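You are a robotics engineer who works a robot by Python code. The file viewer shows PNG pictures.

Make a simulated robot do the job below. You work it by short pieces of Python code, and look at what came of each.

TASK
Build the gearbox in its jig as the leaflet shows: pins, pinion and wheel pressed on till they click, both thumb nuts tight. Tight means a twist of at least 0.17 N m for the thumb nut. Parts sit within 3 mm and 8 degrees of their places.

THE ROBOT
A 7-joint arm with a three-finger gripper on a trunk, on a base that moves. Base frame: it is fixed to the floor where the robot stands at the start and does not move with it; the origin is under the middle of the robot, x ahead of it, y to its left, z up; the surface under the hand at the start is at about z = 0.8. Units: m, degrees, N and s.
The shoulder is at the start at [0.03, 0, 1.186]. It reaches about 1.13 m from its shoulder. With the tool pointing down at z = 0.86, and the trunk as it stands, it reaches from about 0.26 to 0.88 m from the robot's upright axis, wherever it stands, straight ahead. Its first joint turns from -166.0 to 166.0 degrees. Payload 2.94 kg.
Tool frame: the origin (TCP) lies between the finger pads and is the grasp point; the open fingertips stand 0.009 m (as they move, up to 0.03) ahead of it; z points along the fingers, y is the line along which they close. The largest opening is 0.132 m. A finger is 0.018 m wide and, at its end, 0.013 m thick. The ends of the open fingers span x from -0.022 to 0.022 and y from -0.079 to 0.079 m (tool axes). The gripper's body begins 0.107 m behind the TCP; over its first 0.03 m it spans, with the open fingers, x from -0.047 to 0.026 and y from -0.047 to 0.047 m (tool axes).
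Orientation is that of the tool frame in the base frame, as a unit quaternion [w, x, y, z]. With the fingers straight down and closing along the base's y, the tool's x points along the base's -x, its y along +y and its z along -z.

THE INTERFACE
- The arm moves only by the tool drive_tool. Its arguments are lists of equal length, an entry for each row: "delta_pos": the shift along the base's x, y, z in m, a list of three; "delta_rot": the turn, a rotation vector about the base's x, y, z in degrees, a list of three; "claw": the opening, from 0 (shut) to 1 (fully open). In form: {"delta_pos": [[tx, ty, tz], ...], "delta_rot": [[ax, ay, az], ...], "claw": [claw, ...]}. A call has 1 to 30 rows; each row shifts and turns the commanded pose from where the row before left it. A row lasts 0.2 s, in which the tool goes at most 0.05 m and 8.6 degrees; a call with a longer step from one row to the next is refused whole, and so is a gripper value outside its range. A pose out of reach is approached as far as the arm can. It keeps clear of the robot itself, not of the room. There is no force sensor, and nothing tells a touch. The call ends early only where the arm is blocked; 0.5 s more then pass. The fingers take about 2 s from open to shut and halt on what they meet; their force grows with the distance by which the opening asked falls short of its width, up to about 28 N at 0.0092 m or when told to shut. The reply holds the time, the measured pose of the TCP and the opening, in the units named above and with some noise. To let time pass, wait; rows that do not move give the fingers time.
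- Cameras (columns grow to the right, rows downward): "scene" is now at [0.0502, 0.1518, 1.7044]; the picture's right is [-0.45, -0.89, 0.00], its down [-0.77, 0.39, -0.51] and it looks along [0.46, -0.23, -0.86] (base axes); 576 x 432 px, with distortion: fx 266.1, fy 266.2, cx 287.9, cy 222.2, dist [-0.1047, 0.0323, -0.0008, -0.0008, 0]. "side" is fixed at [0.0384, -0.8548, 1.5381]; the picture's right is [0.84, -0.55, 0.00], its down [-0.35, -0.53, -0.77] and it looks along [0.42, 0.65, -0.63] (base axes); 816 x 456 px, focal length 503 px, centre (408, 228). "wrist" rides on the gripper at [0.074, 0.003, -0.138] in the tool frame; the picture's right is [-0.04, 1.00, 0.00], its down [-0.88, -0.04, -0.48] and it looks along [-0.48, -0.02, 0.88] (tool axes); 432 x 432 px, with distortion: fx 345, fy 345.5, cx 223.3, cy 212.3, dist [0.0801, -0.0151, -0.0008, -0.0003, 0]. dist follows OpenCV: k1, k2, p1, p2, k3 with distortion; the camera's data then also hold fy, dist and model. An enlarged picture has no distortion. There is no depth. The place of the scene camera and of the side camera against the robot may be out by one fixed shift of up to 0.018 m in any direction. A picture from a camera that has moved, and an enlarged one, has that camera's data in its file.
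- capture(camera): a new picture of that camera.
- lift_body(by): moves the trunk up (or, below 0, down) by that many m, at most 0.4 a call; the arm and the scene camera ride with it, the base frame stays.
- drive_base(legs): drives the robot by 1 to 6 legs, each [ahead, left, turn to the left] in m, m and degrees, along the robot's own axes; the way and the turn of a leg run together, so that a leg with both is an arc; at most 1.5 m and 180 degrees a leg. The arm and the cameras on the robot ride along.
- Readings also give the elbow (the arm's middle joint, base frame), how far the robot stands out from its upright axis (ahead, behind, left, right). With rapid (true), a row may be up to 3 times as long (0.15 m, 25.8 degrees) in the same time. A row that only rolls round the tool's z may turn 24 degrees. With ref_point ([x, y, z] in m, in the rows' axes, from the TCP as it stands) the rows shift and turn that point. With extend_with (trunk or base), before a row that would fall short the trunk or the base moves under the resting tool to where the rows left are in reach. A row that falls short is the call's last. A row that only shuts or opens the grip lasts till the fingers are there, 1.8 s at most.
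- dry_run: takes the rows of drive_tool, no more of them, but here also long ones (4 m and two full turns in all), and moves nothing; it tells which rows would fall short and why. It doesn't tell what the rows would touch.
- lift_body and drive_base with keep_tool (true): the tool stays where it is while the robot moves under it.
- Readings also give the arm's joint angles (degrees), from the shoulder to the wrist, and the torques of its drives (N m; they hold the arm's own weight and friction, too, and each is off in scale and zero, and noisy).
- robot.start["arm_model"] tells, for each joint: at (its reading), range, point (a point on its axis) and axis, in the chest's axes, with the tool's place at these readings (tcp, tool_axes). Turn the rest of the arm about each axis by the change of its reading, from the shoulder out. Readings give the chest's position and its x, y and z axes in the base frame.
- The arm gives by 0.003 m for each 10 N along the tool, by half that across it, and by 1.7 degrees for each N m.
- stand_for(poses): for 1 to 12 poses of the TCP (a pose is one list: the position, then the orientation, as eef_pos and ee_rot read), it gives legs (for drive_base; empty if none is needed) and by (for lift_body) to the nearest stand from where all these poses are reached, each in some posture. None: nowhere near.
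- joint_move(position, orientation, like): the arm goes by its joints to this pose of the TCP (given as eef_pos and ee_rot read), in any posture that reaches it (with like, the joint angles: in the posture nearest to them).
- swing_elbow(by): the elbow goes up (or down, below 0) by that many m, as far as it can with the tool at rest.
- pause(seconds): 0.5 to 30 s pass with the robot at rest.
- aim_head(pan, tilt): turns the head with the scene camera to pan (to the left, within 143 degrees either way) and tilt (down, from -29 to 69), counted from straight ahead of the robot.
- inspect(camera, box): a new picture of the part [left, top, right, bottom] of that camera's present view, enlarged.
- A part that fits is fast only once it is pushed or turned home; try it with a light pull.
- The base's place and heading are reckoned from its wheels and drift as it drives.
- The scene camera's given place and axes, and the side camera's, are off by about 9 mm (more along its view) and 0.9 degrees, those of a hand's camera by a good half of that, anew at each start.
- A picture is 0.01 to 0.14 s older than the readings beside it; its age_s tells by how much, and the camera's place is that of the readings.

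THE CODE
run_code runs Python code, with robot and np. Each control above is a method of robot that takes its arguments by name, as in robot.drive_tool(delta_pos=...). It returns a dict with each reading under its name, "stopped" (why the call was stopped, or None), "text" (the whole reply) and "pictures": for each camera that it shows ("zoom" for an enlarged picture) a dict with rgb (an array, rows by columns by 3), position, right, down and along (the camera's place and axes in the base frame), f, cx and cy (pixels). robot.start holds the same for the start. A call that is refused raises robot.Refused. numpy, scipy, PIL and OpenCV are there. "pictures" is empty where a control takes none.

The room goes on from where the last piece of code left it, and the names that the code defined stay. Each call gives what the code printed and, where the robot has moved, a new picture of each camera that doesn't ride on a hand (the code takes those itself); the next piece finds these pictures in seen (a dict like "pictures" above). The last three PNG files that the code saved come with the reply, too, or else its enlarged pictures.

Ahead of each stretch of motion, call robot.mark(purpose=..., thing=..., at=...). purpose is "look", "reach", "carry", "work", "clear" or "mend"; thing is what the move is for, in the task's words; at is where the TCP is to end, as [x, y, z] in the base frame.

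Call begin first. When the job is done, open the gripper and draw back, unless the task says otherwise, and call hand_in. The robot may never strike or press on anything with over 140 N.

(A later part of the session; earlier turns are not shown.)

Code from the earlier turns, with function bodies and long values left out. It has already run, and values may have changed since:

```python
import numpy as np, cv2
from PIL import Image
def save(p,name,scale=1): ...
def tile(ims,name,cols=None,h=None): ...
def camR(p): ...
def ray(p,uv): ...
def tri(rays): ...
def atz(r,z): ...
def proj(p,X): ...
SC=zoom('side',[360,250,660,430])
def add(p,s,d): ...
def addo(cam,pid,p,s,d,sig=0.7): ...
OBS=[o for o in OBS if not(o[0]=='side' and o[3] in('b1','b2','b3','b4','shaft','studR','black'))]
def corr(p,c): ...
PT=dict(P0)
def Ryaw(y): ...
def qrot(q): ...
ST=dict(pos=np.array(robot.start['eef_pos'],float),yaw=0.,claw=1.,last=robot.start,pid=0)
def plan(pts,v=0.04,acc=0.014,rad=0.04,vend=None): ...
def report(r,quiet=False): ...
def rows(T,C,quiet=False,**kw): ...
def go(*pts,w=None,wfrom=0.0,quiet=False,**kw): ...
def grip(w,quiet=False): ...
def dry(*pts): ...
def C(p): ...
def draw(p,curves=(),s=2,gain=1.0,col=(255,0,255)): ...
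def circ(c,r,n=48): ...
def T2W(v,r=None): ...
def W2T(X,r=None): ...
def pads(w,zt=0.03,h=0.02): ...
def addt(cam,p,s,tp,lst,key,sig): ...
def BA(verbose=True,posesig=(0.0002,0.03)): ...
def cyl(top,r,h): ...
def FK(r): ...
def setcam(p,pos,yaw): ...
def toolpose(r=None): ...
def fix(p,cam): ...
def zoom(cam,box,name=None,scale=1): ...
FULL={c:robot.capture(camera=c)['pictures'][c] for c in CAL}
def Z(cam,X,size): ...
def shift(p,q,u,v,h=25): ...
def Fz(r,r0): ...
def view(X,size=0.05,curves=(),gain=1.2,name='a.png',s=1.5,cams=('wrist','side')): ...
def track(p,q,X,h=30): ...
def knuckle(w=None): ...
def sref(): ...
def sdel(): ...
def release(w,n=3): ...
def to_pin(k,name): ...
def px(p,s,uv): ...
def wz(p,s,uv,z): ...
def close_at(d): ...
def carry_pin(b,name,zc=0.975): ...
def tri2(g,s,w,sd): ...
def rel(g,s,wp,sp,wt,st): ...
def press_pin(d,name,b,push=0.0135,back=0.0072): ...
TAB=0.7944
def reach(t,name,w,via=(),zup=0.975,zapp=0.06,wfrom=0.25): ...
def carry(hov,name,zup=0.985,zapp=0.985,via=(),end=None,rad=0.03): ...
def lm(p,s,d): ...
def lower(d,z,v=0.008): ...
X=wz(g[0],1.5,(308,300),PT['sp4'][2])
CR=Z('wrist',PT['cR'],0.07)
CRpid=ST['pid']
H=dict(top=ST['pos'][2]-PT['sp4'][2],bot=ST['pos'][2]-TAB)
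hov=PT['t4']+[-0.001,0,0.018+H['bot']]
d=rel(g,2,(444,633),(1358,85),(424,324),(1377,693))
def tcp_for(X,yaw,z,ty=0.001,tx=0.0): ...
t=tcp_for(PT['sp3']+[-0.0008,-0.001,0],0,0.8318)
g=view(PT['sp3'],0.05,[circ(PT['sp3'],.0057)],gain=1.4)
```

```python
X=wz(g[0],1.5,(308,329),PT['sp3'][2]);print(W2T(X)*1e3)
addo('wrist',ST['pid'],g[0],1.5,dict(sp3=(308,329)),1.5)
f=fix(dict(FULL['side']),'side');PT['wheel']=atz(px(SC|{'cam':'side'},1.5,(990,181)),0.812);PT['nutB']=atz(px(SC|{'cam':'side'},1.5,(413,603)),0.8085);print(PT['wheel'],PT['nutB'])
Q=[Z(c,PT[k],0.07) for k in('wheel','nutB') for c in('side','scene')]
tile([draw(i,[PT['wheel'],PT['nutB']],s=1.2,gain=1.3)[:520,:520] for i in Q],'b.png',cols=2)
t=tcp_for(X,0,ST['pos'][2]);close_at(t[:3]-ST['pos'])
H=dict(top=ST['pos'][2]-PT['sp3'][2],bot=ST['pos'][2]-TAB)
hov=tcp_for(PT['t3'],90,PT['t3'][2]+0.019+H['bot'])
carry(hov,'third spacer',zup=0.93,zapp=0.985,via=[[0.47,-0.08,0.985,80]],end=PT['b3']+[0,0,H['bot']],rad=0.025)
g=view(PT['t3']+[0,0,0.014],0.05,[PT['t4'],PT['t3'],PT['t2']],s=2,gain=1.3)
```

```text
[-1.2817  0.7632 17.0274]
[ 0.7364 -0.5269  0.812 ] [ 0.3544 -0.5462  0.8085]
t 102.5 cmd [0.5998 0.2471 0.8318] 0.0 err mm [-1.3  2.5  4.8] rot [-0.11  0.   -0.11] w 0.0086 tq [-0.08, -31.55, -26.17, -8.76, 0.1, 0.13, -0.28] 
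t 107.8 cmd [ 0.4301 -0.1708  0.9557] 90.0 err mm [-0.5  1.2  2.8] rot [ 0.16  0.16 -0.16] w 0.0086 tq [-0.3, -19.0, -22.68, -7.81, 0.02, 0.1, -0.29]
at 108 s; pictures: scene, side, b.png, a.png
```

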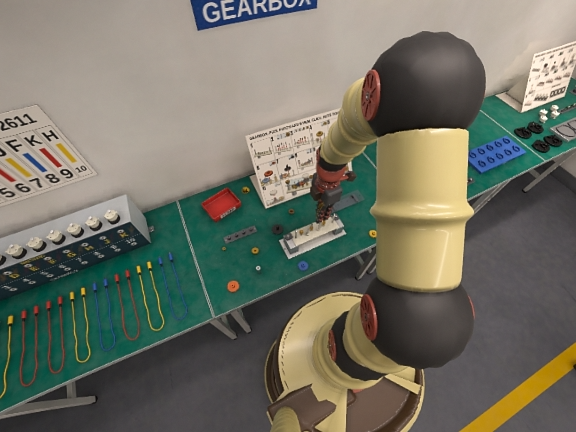

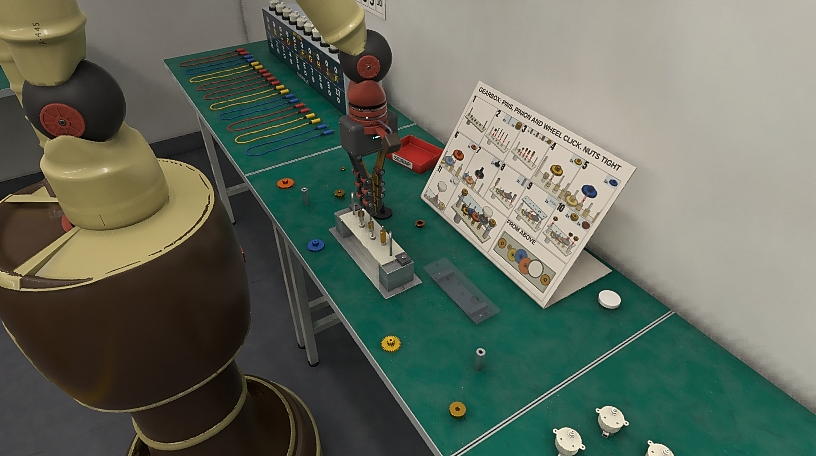

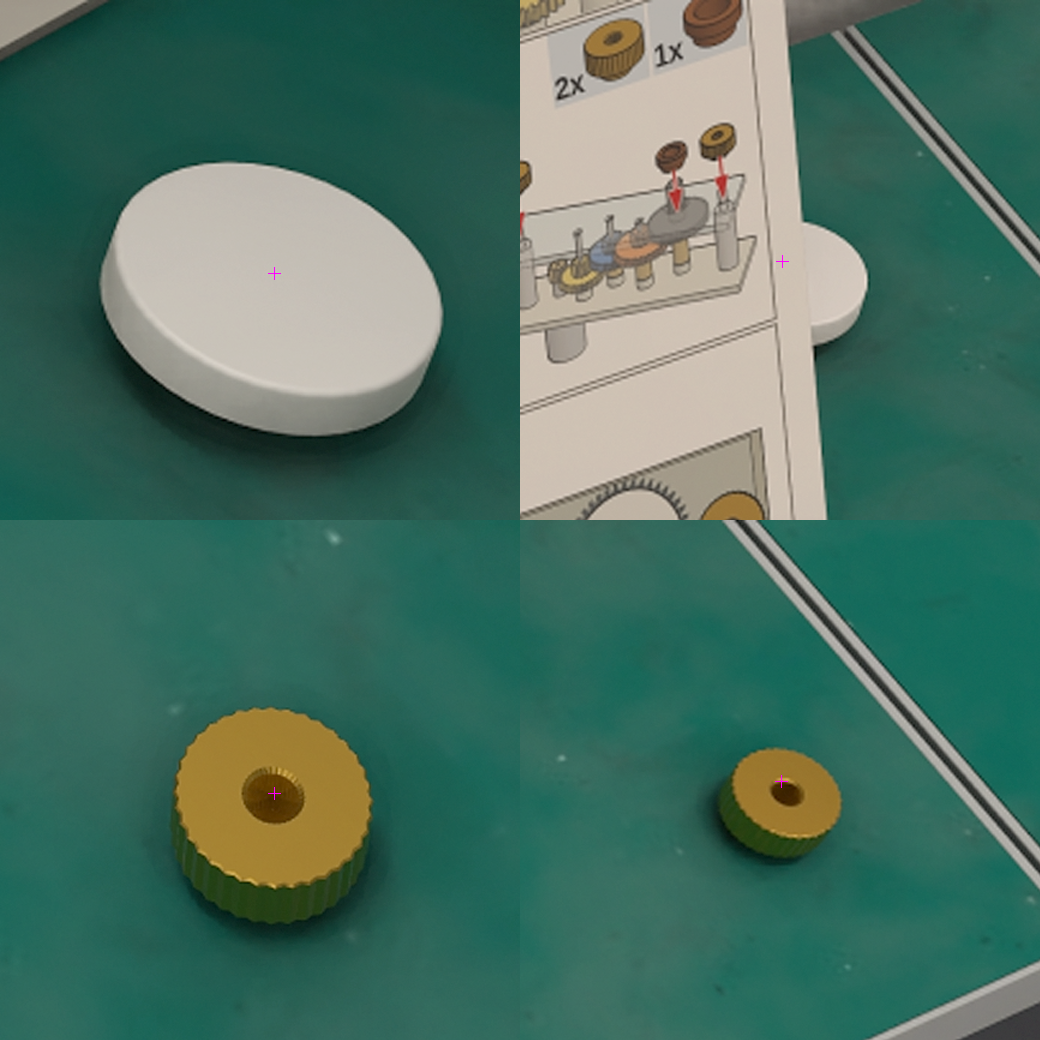

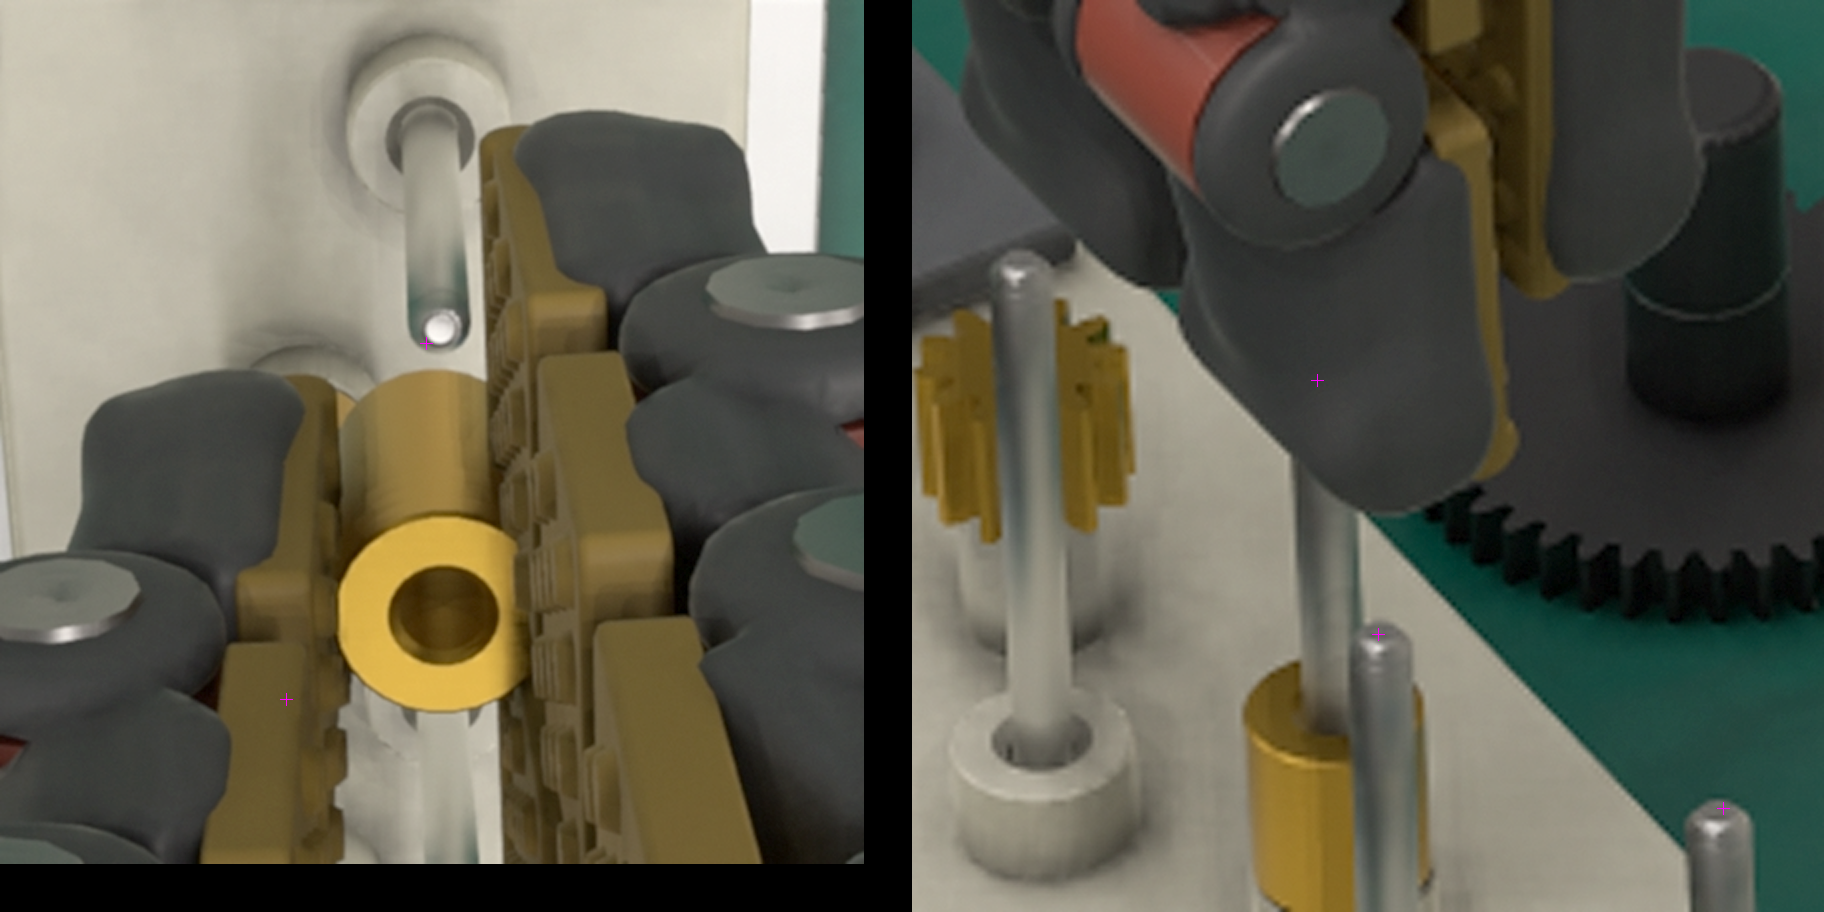

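```python
def relw(p,s,uvp,zp,uvt,zt):
    A=wz(p,s,uvp,zp);B=wz(p,s,uvt,zt);print('part in tool',np.round(W2T(A)*1e3,2),'target',B,'target-part',np.round((B-A)*1e3,2));return B-A
d=relw(g[0],2,(443,614),ST['pos'][2]-H['top'],(440,327),PT['t3'][2])
addo('wrist',ST['pid'],g[0],2,dict(b3=(430,141)),2)
QR=Z('wrist',PT['studR'],0.05);QRpid=ST['pid'];Q4=Z('wrist',PT['t4'],0.04)
tile([draw(QR,[PT['studR'],PT['boltR']],s=1.5),draw(Q4,[PT['t4']],s=1.5)],'b.png')
assert np.abs(d[:2]).max()<0.002
lower(d,PT['b3'][2]+H['bot']+0.0005)
g=view(PT['b3']+[0,0,0.02],0.06,[circ(PT['b3']+[0,0,.020],.0057)],gain=1.3)
```

```text
part in tool [ 0.42  1.01 17.03] target [ 0.4283 -0.1717  0.8993] target-part [ -0.87  -0.57 -39.37]
t 110.3 cmd [ 0.4293 -0.1713  0.8972] 90.0 err mm [0.1 1.6 5.2] rot [ 0.16  0.16 -0.16] w 0.0086 tq [0.43, -20.2, -22.6, -7.05, 0.14, -0.02, -0.35] 
F [ 0.3  0.7 -0.6]
at 110 s; pictures: scene, side, b.png, a.png
```

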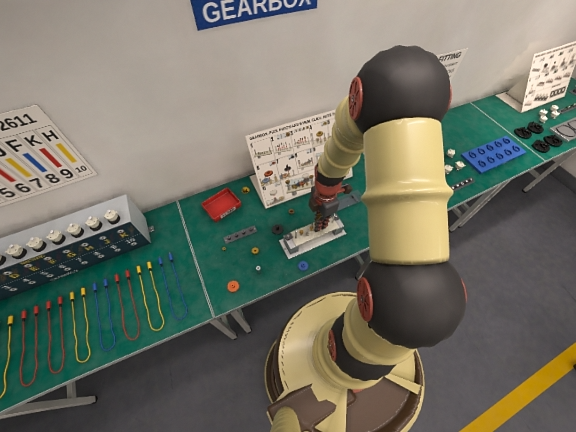

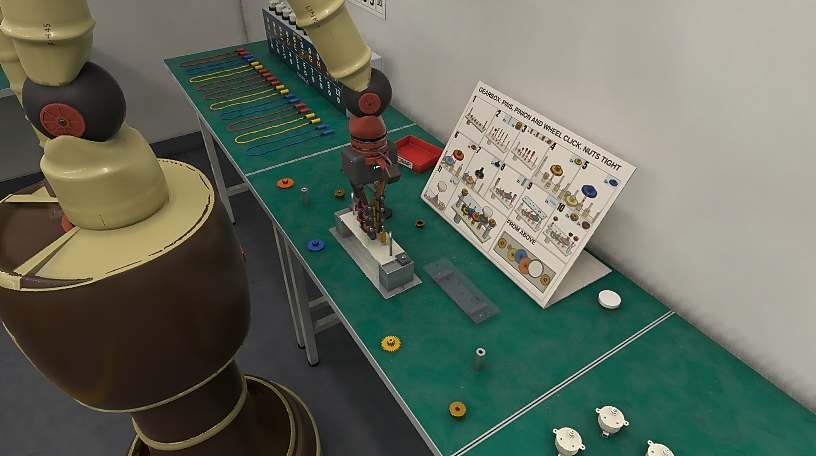

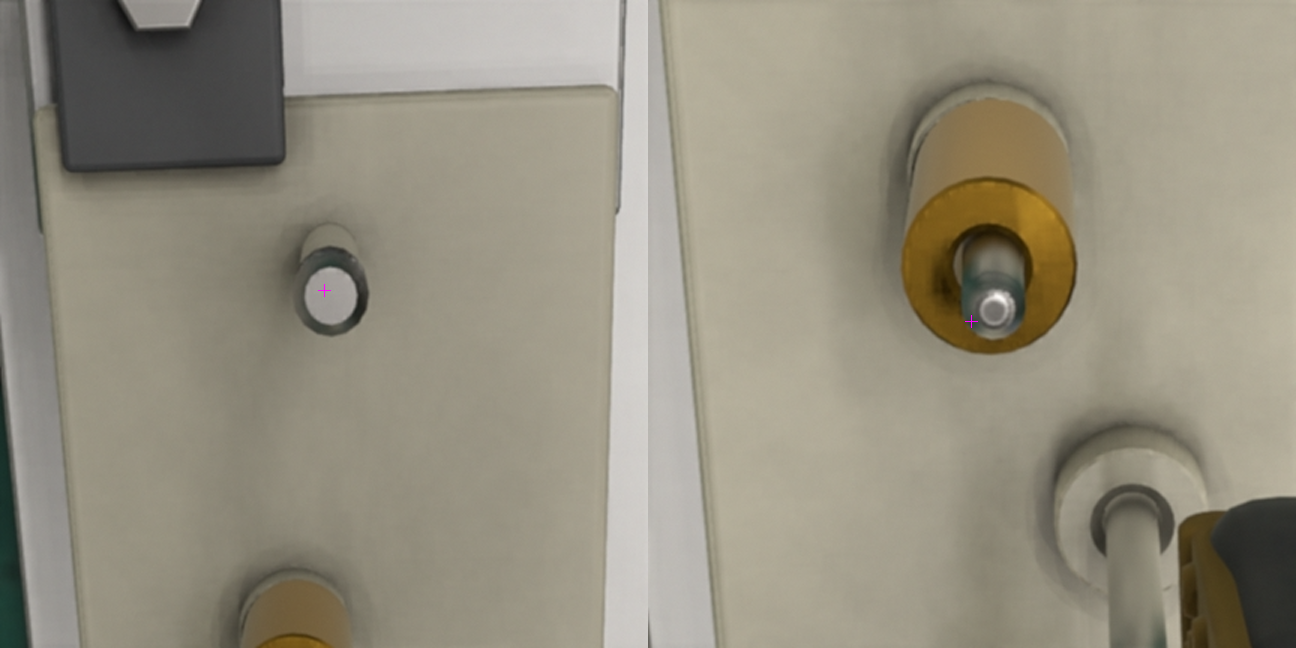

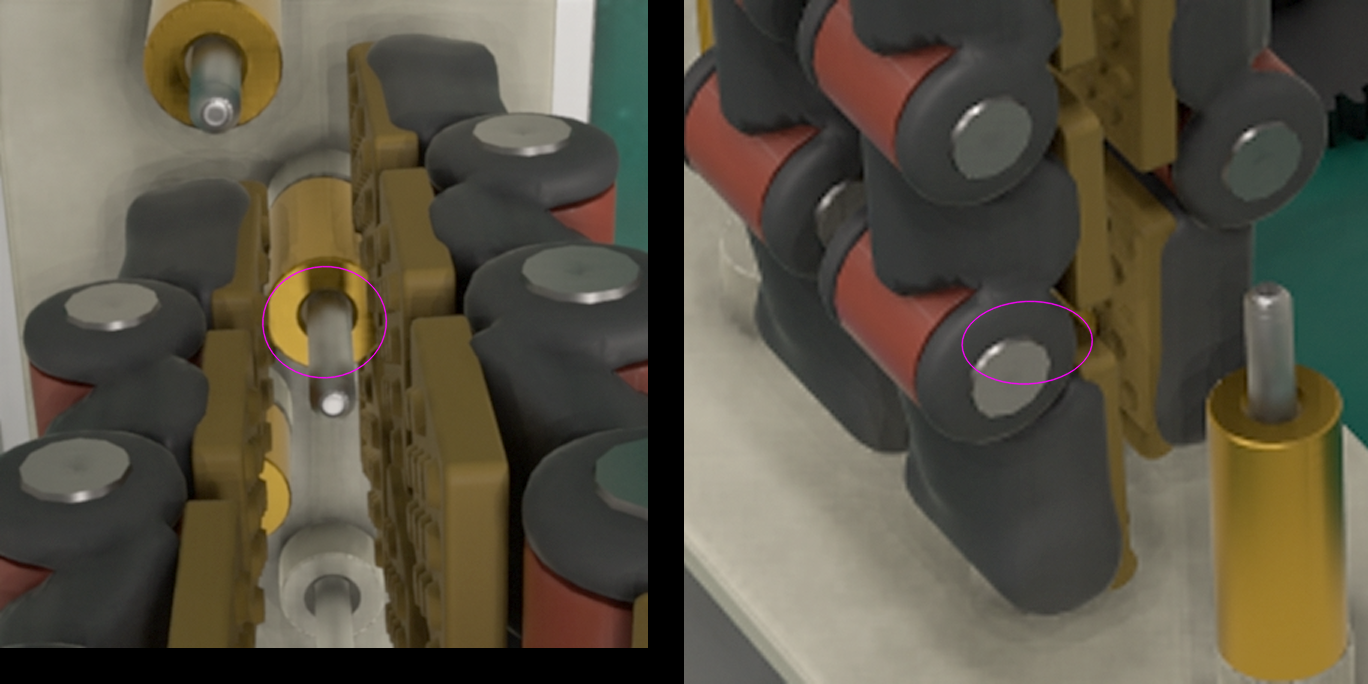

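```python
addo('wrist',QRpid,QR,1.5,dict(studR=(331,296)),1.5)
robot.mark(purpose='clear',thing='third spacer',at=[0.429,-0.171,0.96])
release(0.018)
t=tcp_for(PT['sp1'],102,0.8247)
reach(t,'first spacer',0.020,zup=0.985,zapp=0.92,via=[[0.47,-0.05,0.975,93]])
g=view(PT['sp1'],0.05,[circ(PT['sp1'],.0057)]+pads(0.02,.029),gain=1.4)
```

```text
t 115.9 cmd [0.5391 0.1684 0.8247] 102.0 err mm [0.2 4.5 4.9] rot [-0.09  0.07 -0.07] w 0.0197 tq [1.51, -26.36, -23.03, -6.44, 0.03, 0.14, -0.33]
at 116 s; pictures: scene, side, a.png
```

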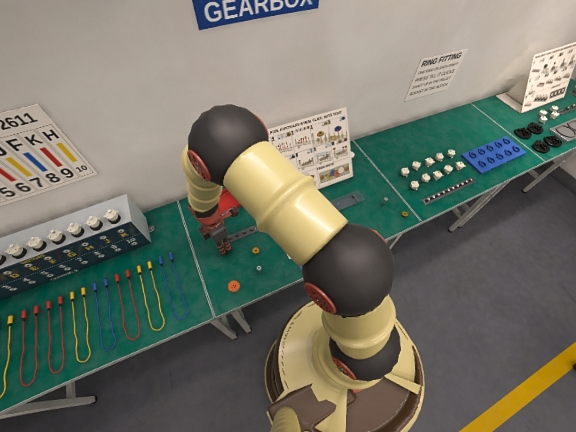

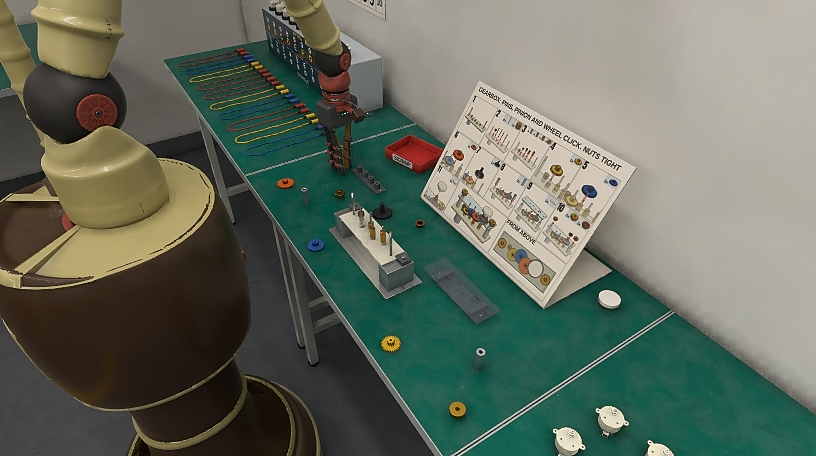

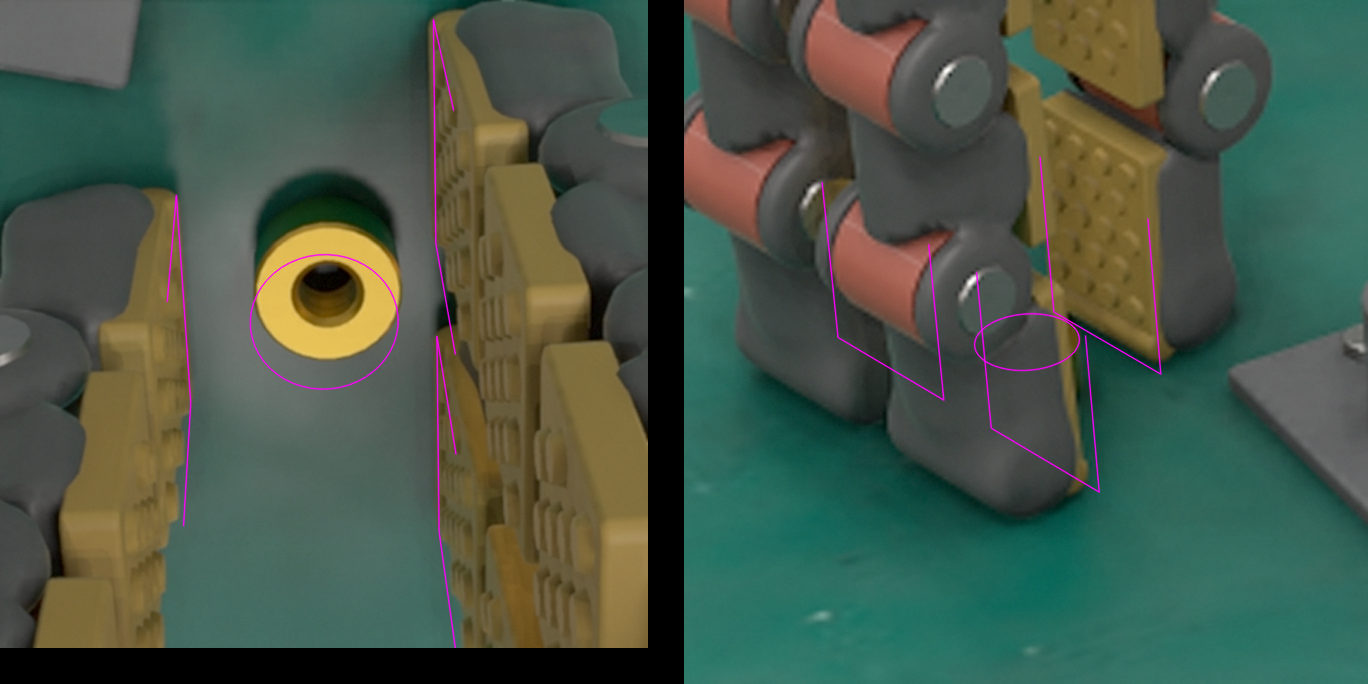

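```python
X=wz(g[0],1.5,(327,293),PT['sp1'][2]);print(W2T(X)*1e3)
t=tcp_for(X,102,ST['pos'][2]+0.0008);d=t[:3]-ST['pos'];d[:2]*=0.7;print(d)
close_at(d)
g=view(PT['sp1'],0.04,[],gain=1.4)
```

```text
[ 2.4644  1.3361 23.838 ]
[ 0.0001 -0.0017  0.0008]
t 117.2 cmd [0.5393 0.1667 0.8255] 102.0 err mm [-1.3  2.6  4.6] rot [-0.09  0.07 -0.07] w 0.0084 tq [-0.15, -27.12, -24.18, -6.84, 0.13, 0.15, -0.3]
at 117 s; pictures: scene, side, a.png
```

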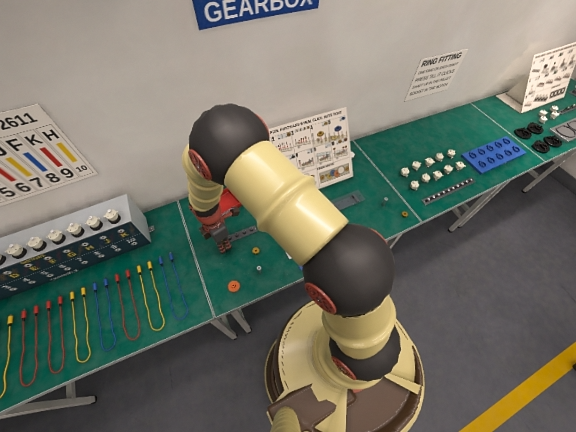

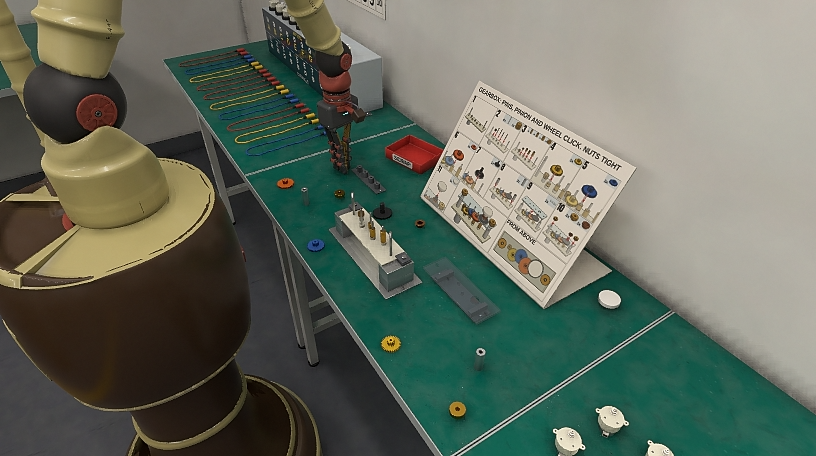

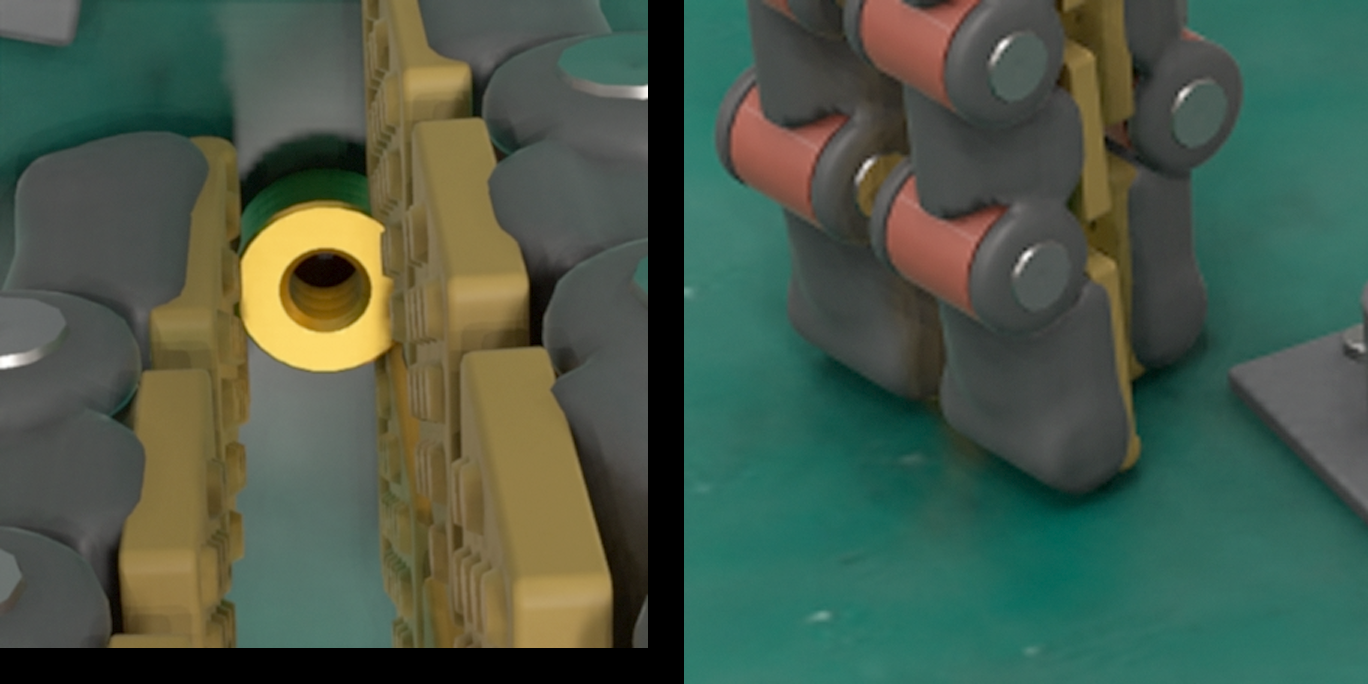

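```python
H=dict(top=0.025,bot=0.031)
hov=tcp_for(PT['t1']+[-0.0006,-0.0006,0],87,PT['t1'][2]+0.018+H['bot'])
carry(hov,'first spacer',zup=0.92,zapp=0.975,via=[[0.47,-0.06,0.975,90]],end=PT['b1']+[0,0,H['bot']],rad=0.025)
g=view(PT['t1']+[0,0,0.01],0.045,[PT['t1'],PT['t2']],s=2,gain=1.3,cams=('wrist',))
```

```text
t 121.8 cmd [ 0.4303 -0.1254  0.9483] 87.0 err mm [-1.6  2.3  5.2] rot [ 0.    0.   -0.16] w 0.0084 tq [-0.02, -17.76, -21.76, -7.75, 0.17, 0.05, -0.34]
at 122 s; pictures: scene, side, a.png
```

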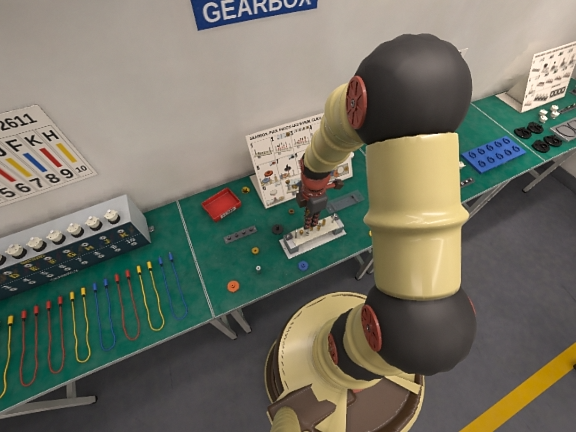

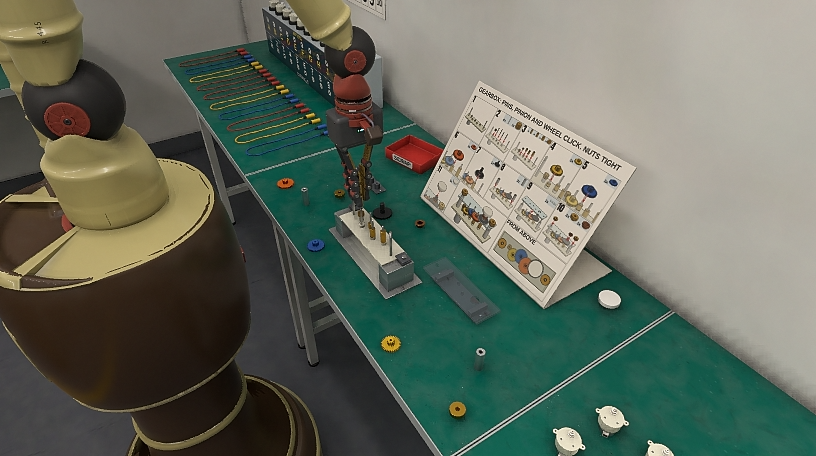

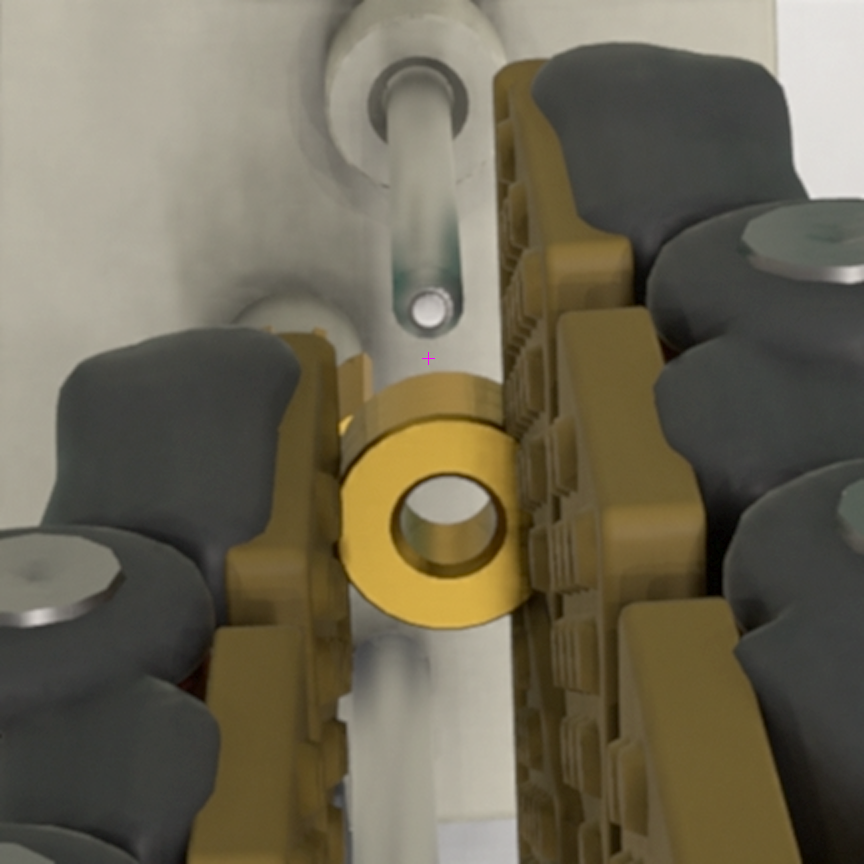

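```python
d=relw(g[0],2,(447,526),ST['pos'][2]-H['top'],(428,308),PT['t1'][2])
print('b1',wz(g[0],2,(418,105),PT['b1'][2])-PT['b1'])
q=Z('wrist',PT['t3'],0.085);qs=Z('side',T2W([0.012,0,.02]),0.05)
tile([draw(q,[PT[k] for k in('t2','t3','t4','studR')],s=2),draw(qs,pads(0.0084,.029)+[PT['t1']],s=1.8,gain=1.3)],'a.png')
```

```text
part in tool [ 0.3   0.91 25.  ] target [ 0.4297 -0.1276  0.8993] target-part [  0.26  -1.98 -24.  ]
b1 [ 0.0001 -0.0014  0.    ]
at 122 s; pictures: a.png
```

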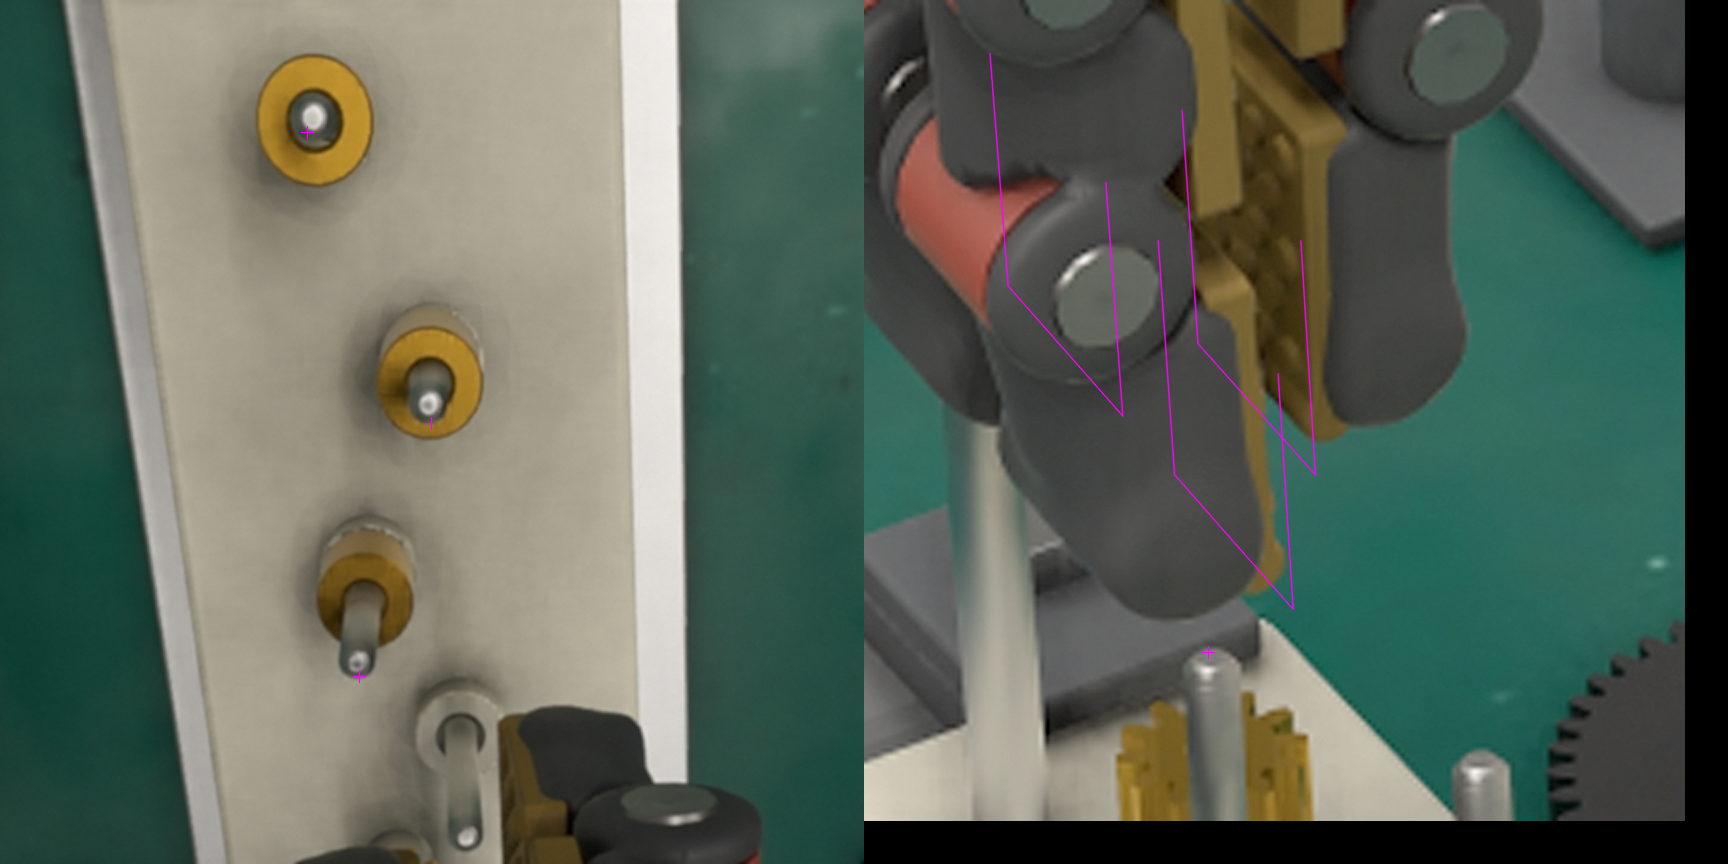

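```python
addo('wrist',ST['pid'],q,2,dict(t4=(313,117),t3=(429,403),t2=(357,661),t1=(466,836)),1)
addo('wrist',ST['pid'],g[0],2,dict(b1=(418,105),t1=(428,308)),2)
addo('wrist',QRpid,Q4,1.5,dict(t4=(994-648,309)),1.5)
lower([0.0002,-0.0017],PT['b1'][2]+H['bot']+0.001)
g=view(PT['b1']+[0,0,0.015],0.06,[circ(PT['b1']+[0,0,.006],.0057)],gain=1.3)
```

```text
t 124.4 cmd [ 0.4305 -0.1271  0.8913] 87.0 err mm [-0.6  3.1  4.4] rot [ 0.08 -0.08 -0.16] w 0.0084 tq [0.39, -18.48, -21.11, -6.29, -0.17, 0.1, -0.32] 
F [1.2 1.4 0. ]
at 124 s; pictures: scene, side, a.png
```

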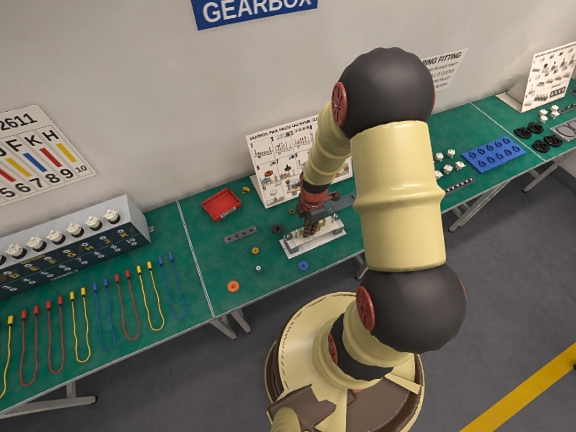

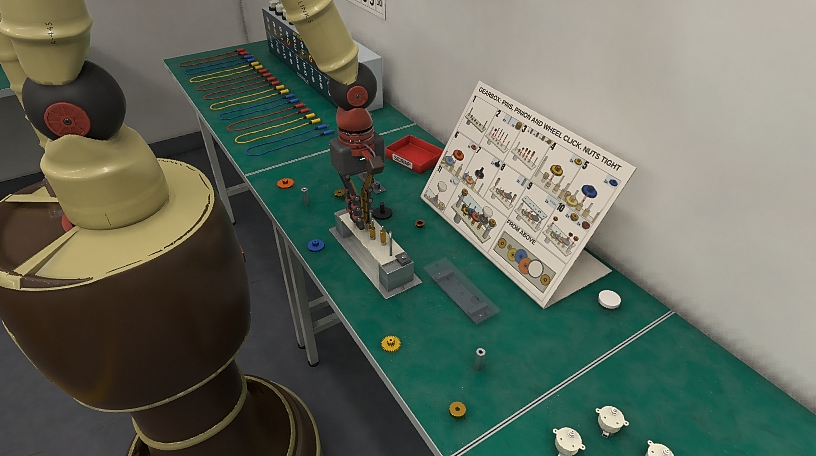

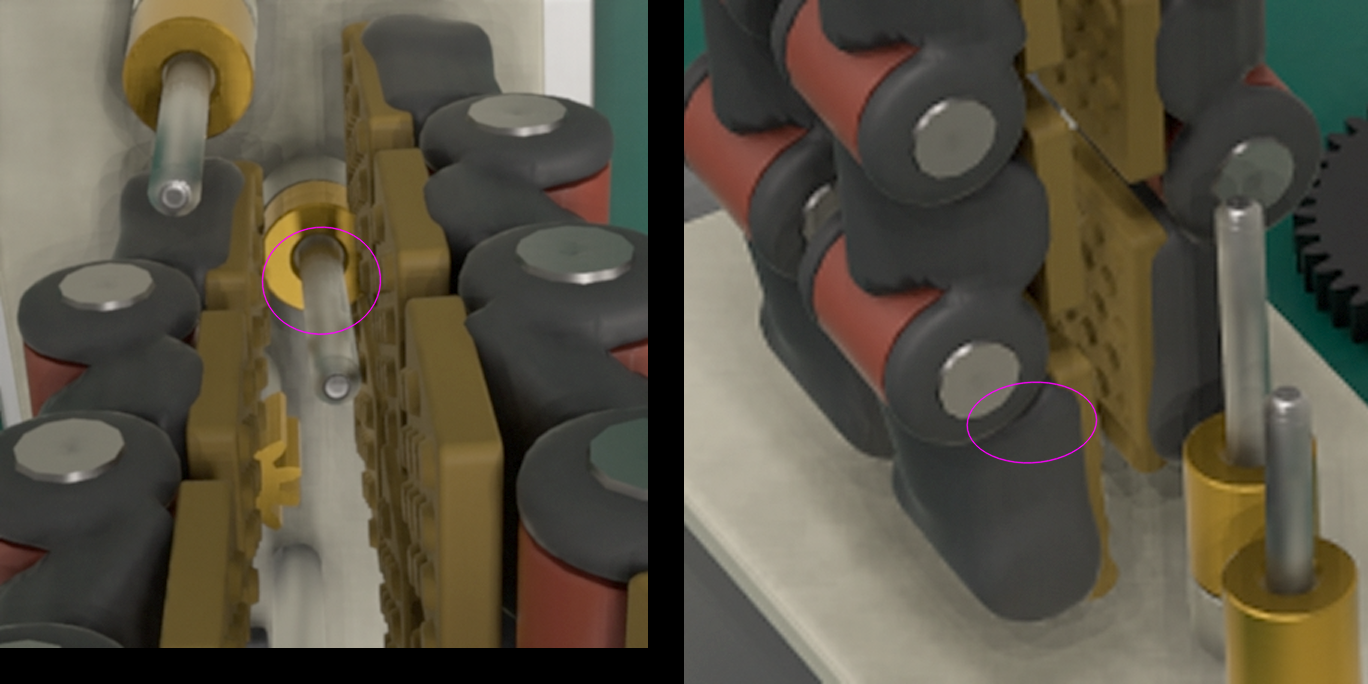

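```python
robot.mark(purpose='clear',thing='first spacer',at=[0.4305,-0.127,0.96])
release(0.017)
BA(['yellow','blue','orange','black','bush','nutA','pilA','pilB','t1','t2','t3','t4','b1','b2','b3','b4','studL','studR','shaft'],posesig=(0.0006,0.1))
q=[Z('side',PT['yellow']-[0,0,.006],0.05),Z('side',PT['blue']-[0,0,.006],0.05)]
tile([draw(i,[circ(PT[k],.007),circ(PT[k]-[0,0,.009],R),circ(PT[k]-[0,0,.014],R)],s=1.5,gain=1.2) for i,k,R in zip(q,('yellow','blue'),(.017,.019))],'b.png')
t=tcp_for(PT['yellow'],87,PT['yellow'][2]-0.007+0.0298)
reach(t,'yellow gear',0.022,zup=0.985,zapp=0.92,via=[[0.37,-0.28,0.975,87]])
g=view(PT['yellow'],0.055,[circ(PT['yellow'],.007)],gain=1.3)
J=Z('side',(PT['b1']+PT['b3'])/2+[0,0.004,0.02],0.09);Image.fromarray(draw(J,[circ(PT['b1']+[0,0,.006],.0057),circ(PT['b3']+[0,0,.020],.0057)],s=2)).save('c.png')
```

```text
rms 0.42275380651718747 tool rms 2.941162958704885 bad [] {}
side [ 8.132   9.2248 20.2818] [-0.0528  0.7398  0.2646] sd [1.28 1.45 1.48] [0.08 0.07 0.07]
scene [-0.91    3.4097  1.7575] [ 0.3822  0.2225 -0.435 ] sd [2.13 2.6  1.1 ] [0.15 0.12 0.06]
wrist [-3.438  -1.1477  2.7098] [-0.234  -0.2147  0.4002] sd [0.35 0.39 0.5 ] [0.11 0.1  0.09]
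orange [0.3868 0.1896 0.8087] [0.5 0.6 0.5]
pilA [0.3951 0.0862 0.8375] [0.3 0.3 0.4]
nutA [0.4749 0.0668 0.8086] [0.3 0.3 0.5]
black [ 0.5259 -0.0485  0.8248] [0.3 0.4 0.5]
bush [ 0.5733 -0.1335  0.804 ] [0.4 0.4 0.6]
studL [ 0.4356 -0.0807  0.9118] [0.2 0.2 0.4]
shaft [ 0.4399 -0.1049  0.8726] [0.2 0.2 0.3]
b1 [ 0.4295 -0.1245  0.8594] [0.2 0.3 0.3]
b2 [ 0.439  -0.1465  0.8593] [0.2 0.3 0.3]
b3 [ 0.4285 -0.1704  0.8594] [0.2 0.3 0.3]
b4 [ 0.4378 -0.1968  0.8594] [0.3 0.3 0.3]
studR [ 0.4321 -0.2332  0.9116] [0.3 0.3 0.4]
blue [ 0.3456 -0.0661  0.8087] [0.4 0.4 0.4]
yellow [ 0.3392 -0.3769  0.8087] [0.6 0.6 0.5]
pilB [ 0.4375 -0.4985  0.8375] [0.7 0.7 0.5]
t4 [ 0.437  -0.1971  0.897 ] [0.3 0.4 1.9]
t1 [ 0.429  -0.1374  0.9273] [  313937.6  8488629.4 21730570.3]
t 129.3 cmd [ 0.3402 -0.3769  0.8315] 87.0 err mm [-1.   1.7  3.7] rot [ 0.07 -0.25 -0.16] w 0.0218 tq [0.04, -24.35, -23.25, -6.2, 0.12, 0.15, -0.39]
at 129 s; pictures: scene, side, b.png, a.png, c.png
```

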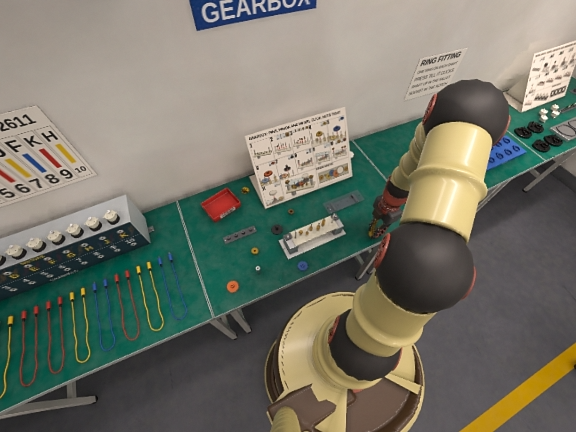

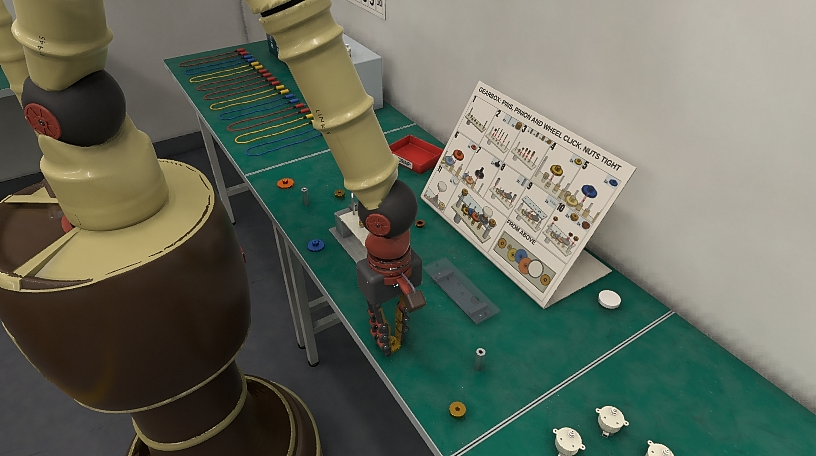

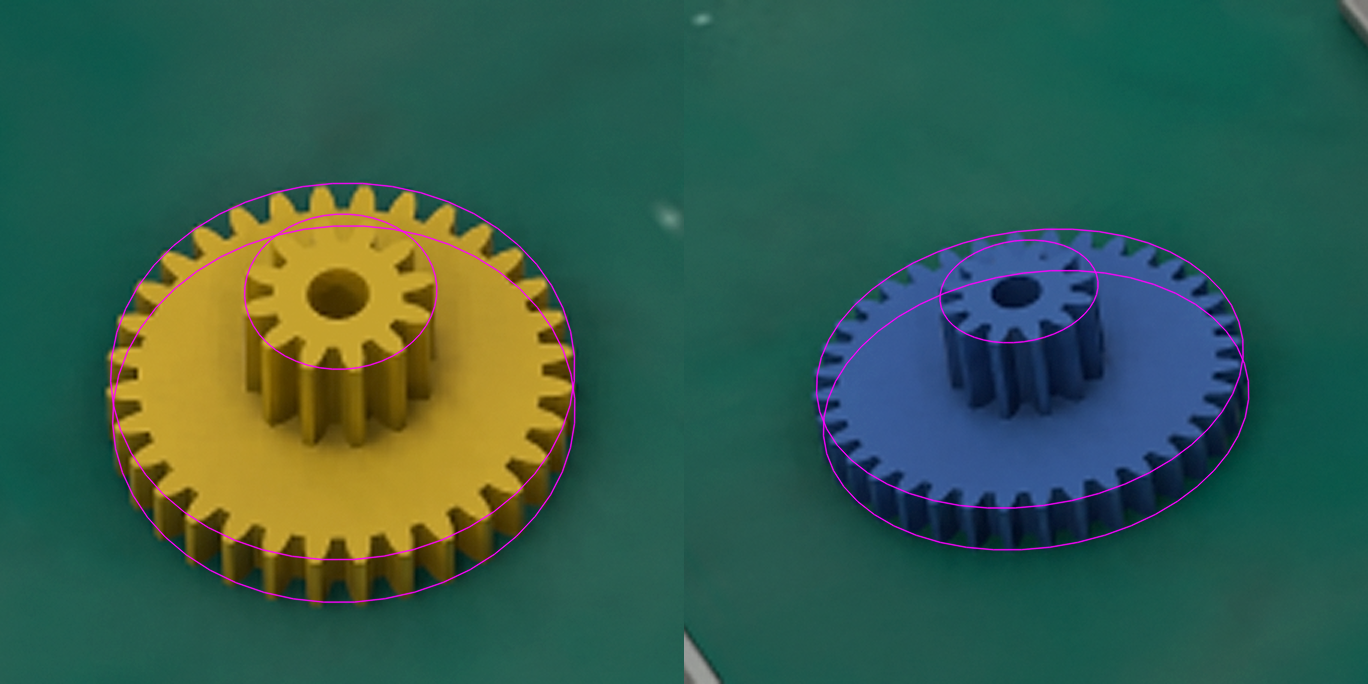

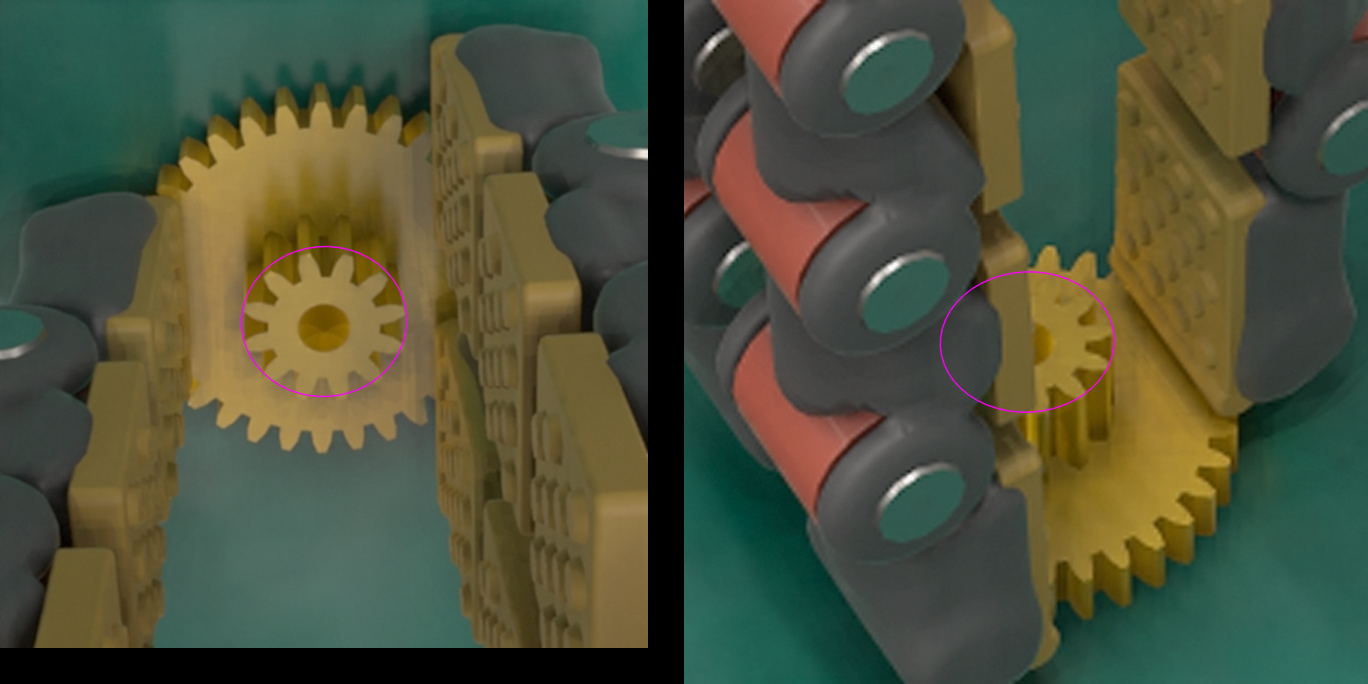

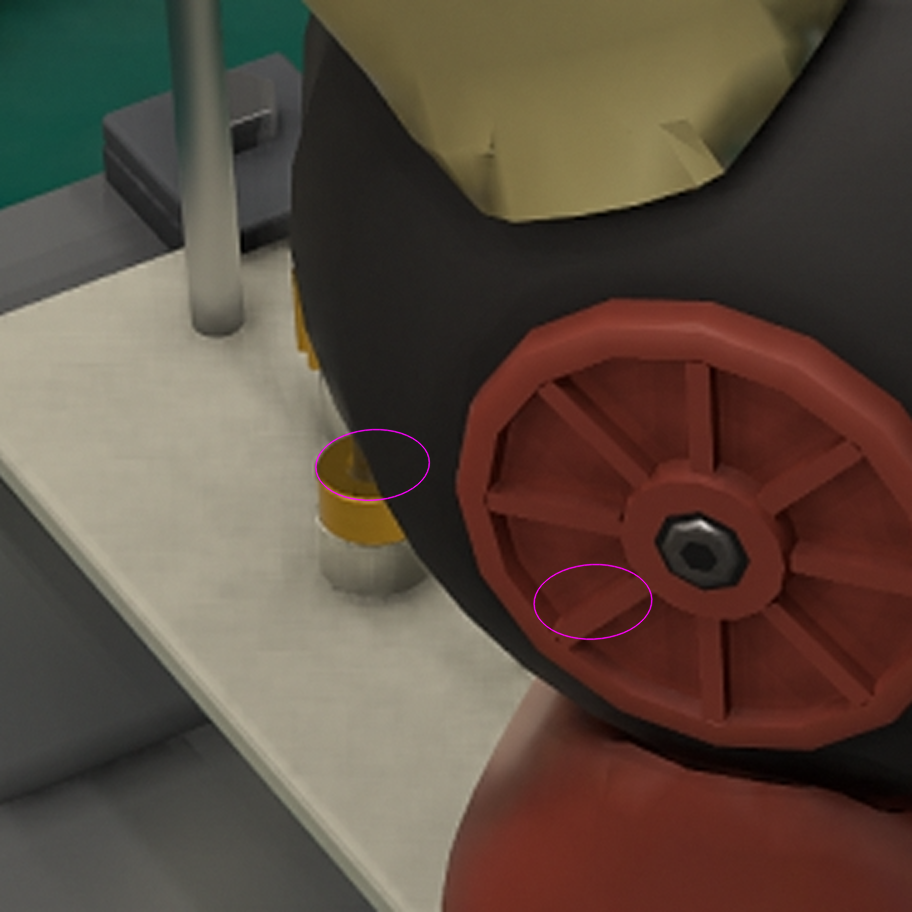

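```python
OBS[:]=[o for o in OBS if o[3] not in('t1','t2','t3','t4')]
for i in'1234': PT['t'+i]=PT['b'+i]+[0,0,0.040]
grip(0)
g=[Z('wrist',PT['yellow']-[0,0,.005],0.05),Z('scene',(PT['b1']+PT['b2'])/2+[0,0,0.02],0.085)]
SPH={'1':.006,'2':.013,'3':.020,'4':.027}
tile([draw(g[0],[],s=2),draw(g[1],[PT['t'+i] for i in'123']+[circ(PT['b'+i]+[0,0,SPH[i]],.0057) for i in'123']+[circ(PT['shaft']+[0,0,.001],.007)],s=2)],'a.png')
```

```text
t 130.5 cmd [ 0.3402 -0.3769  0.8315] 87.0 err mm [-0.6  2.2  3.9] rot [ 0.08 -0.08 -0.16] w 0.0081 tq [0.2, -24.85, -22.76, -5.83, 0.13, 0.14, -0.36]
at 131 s; pictures: scene, side, a.png
```

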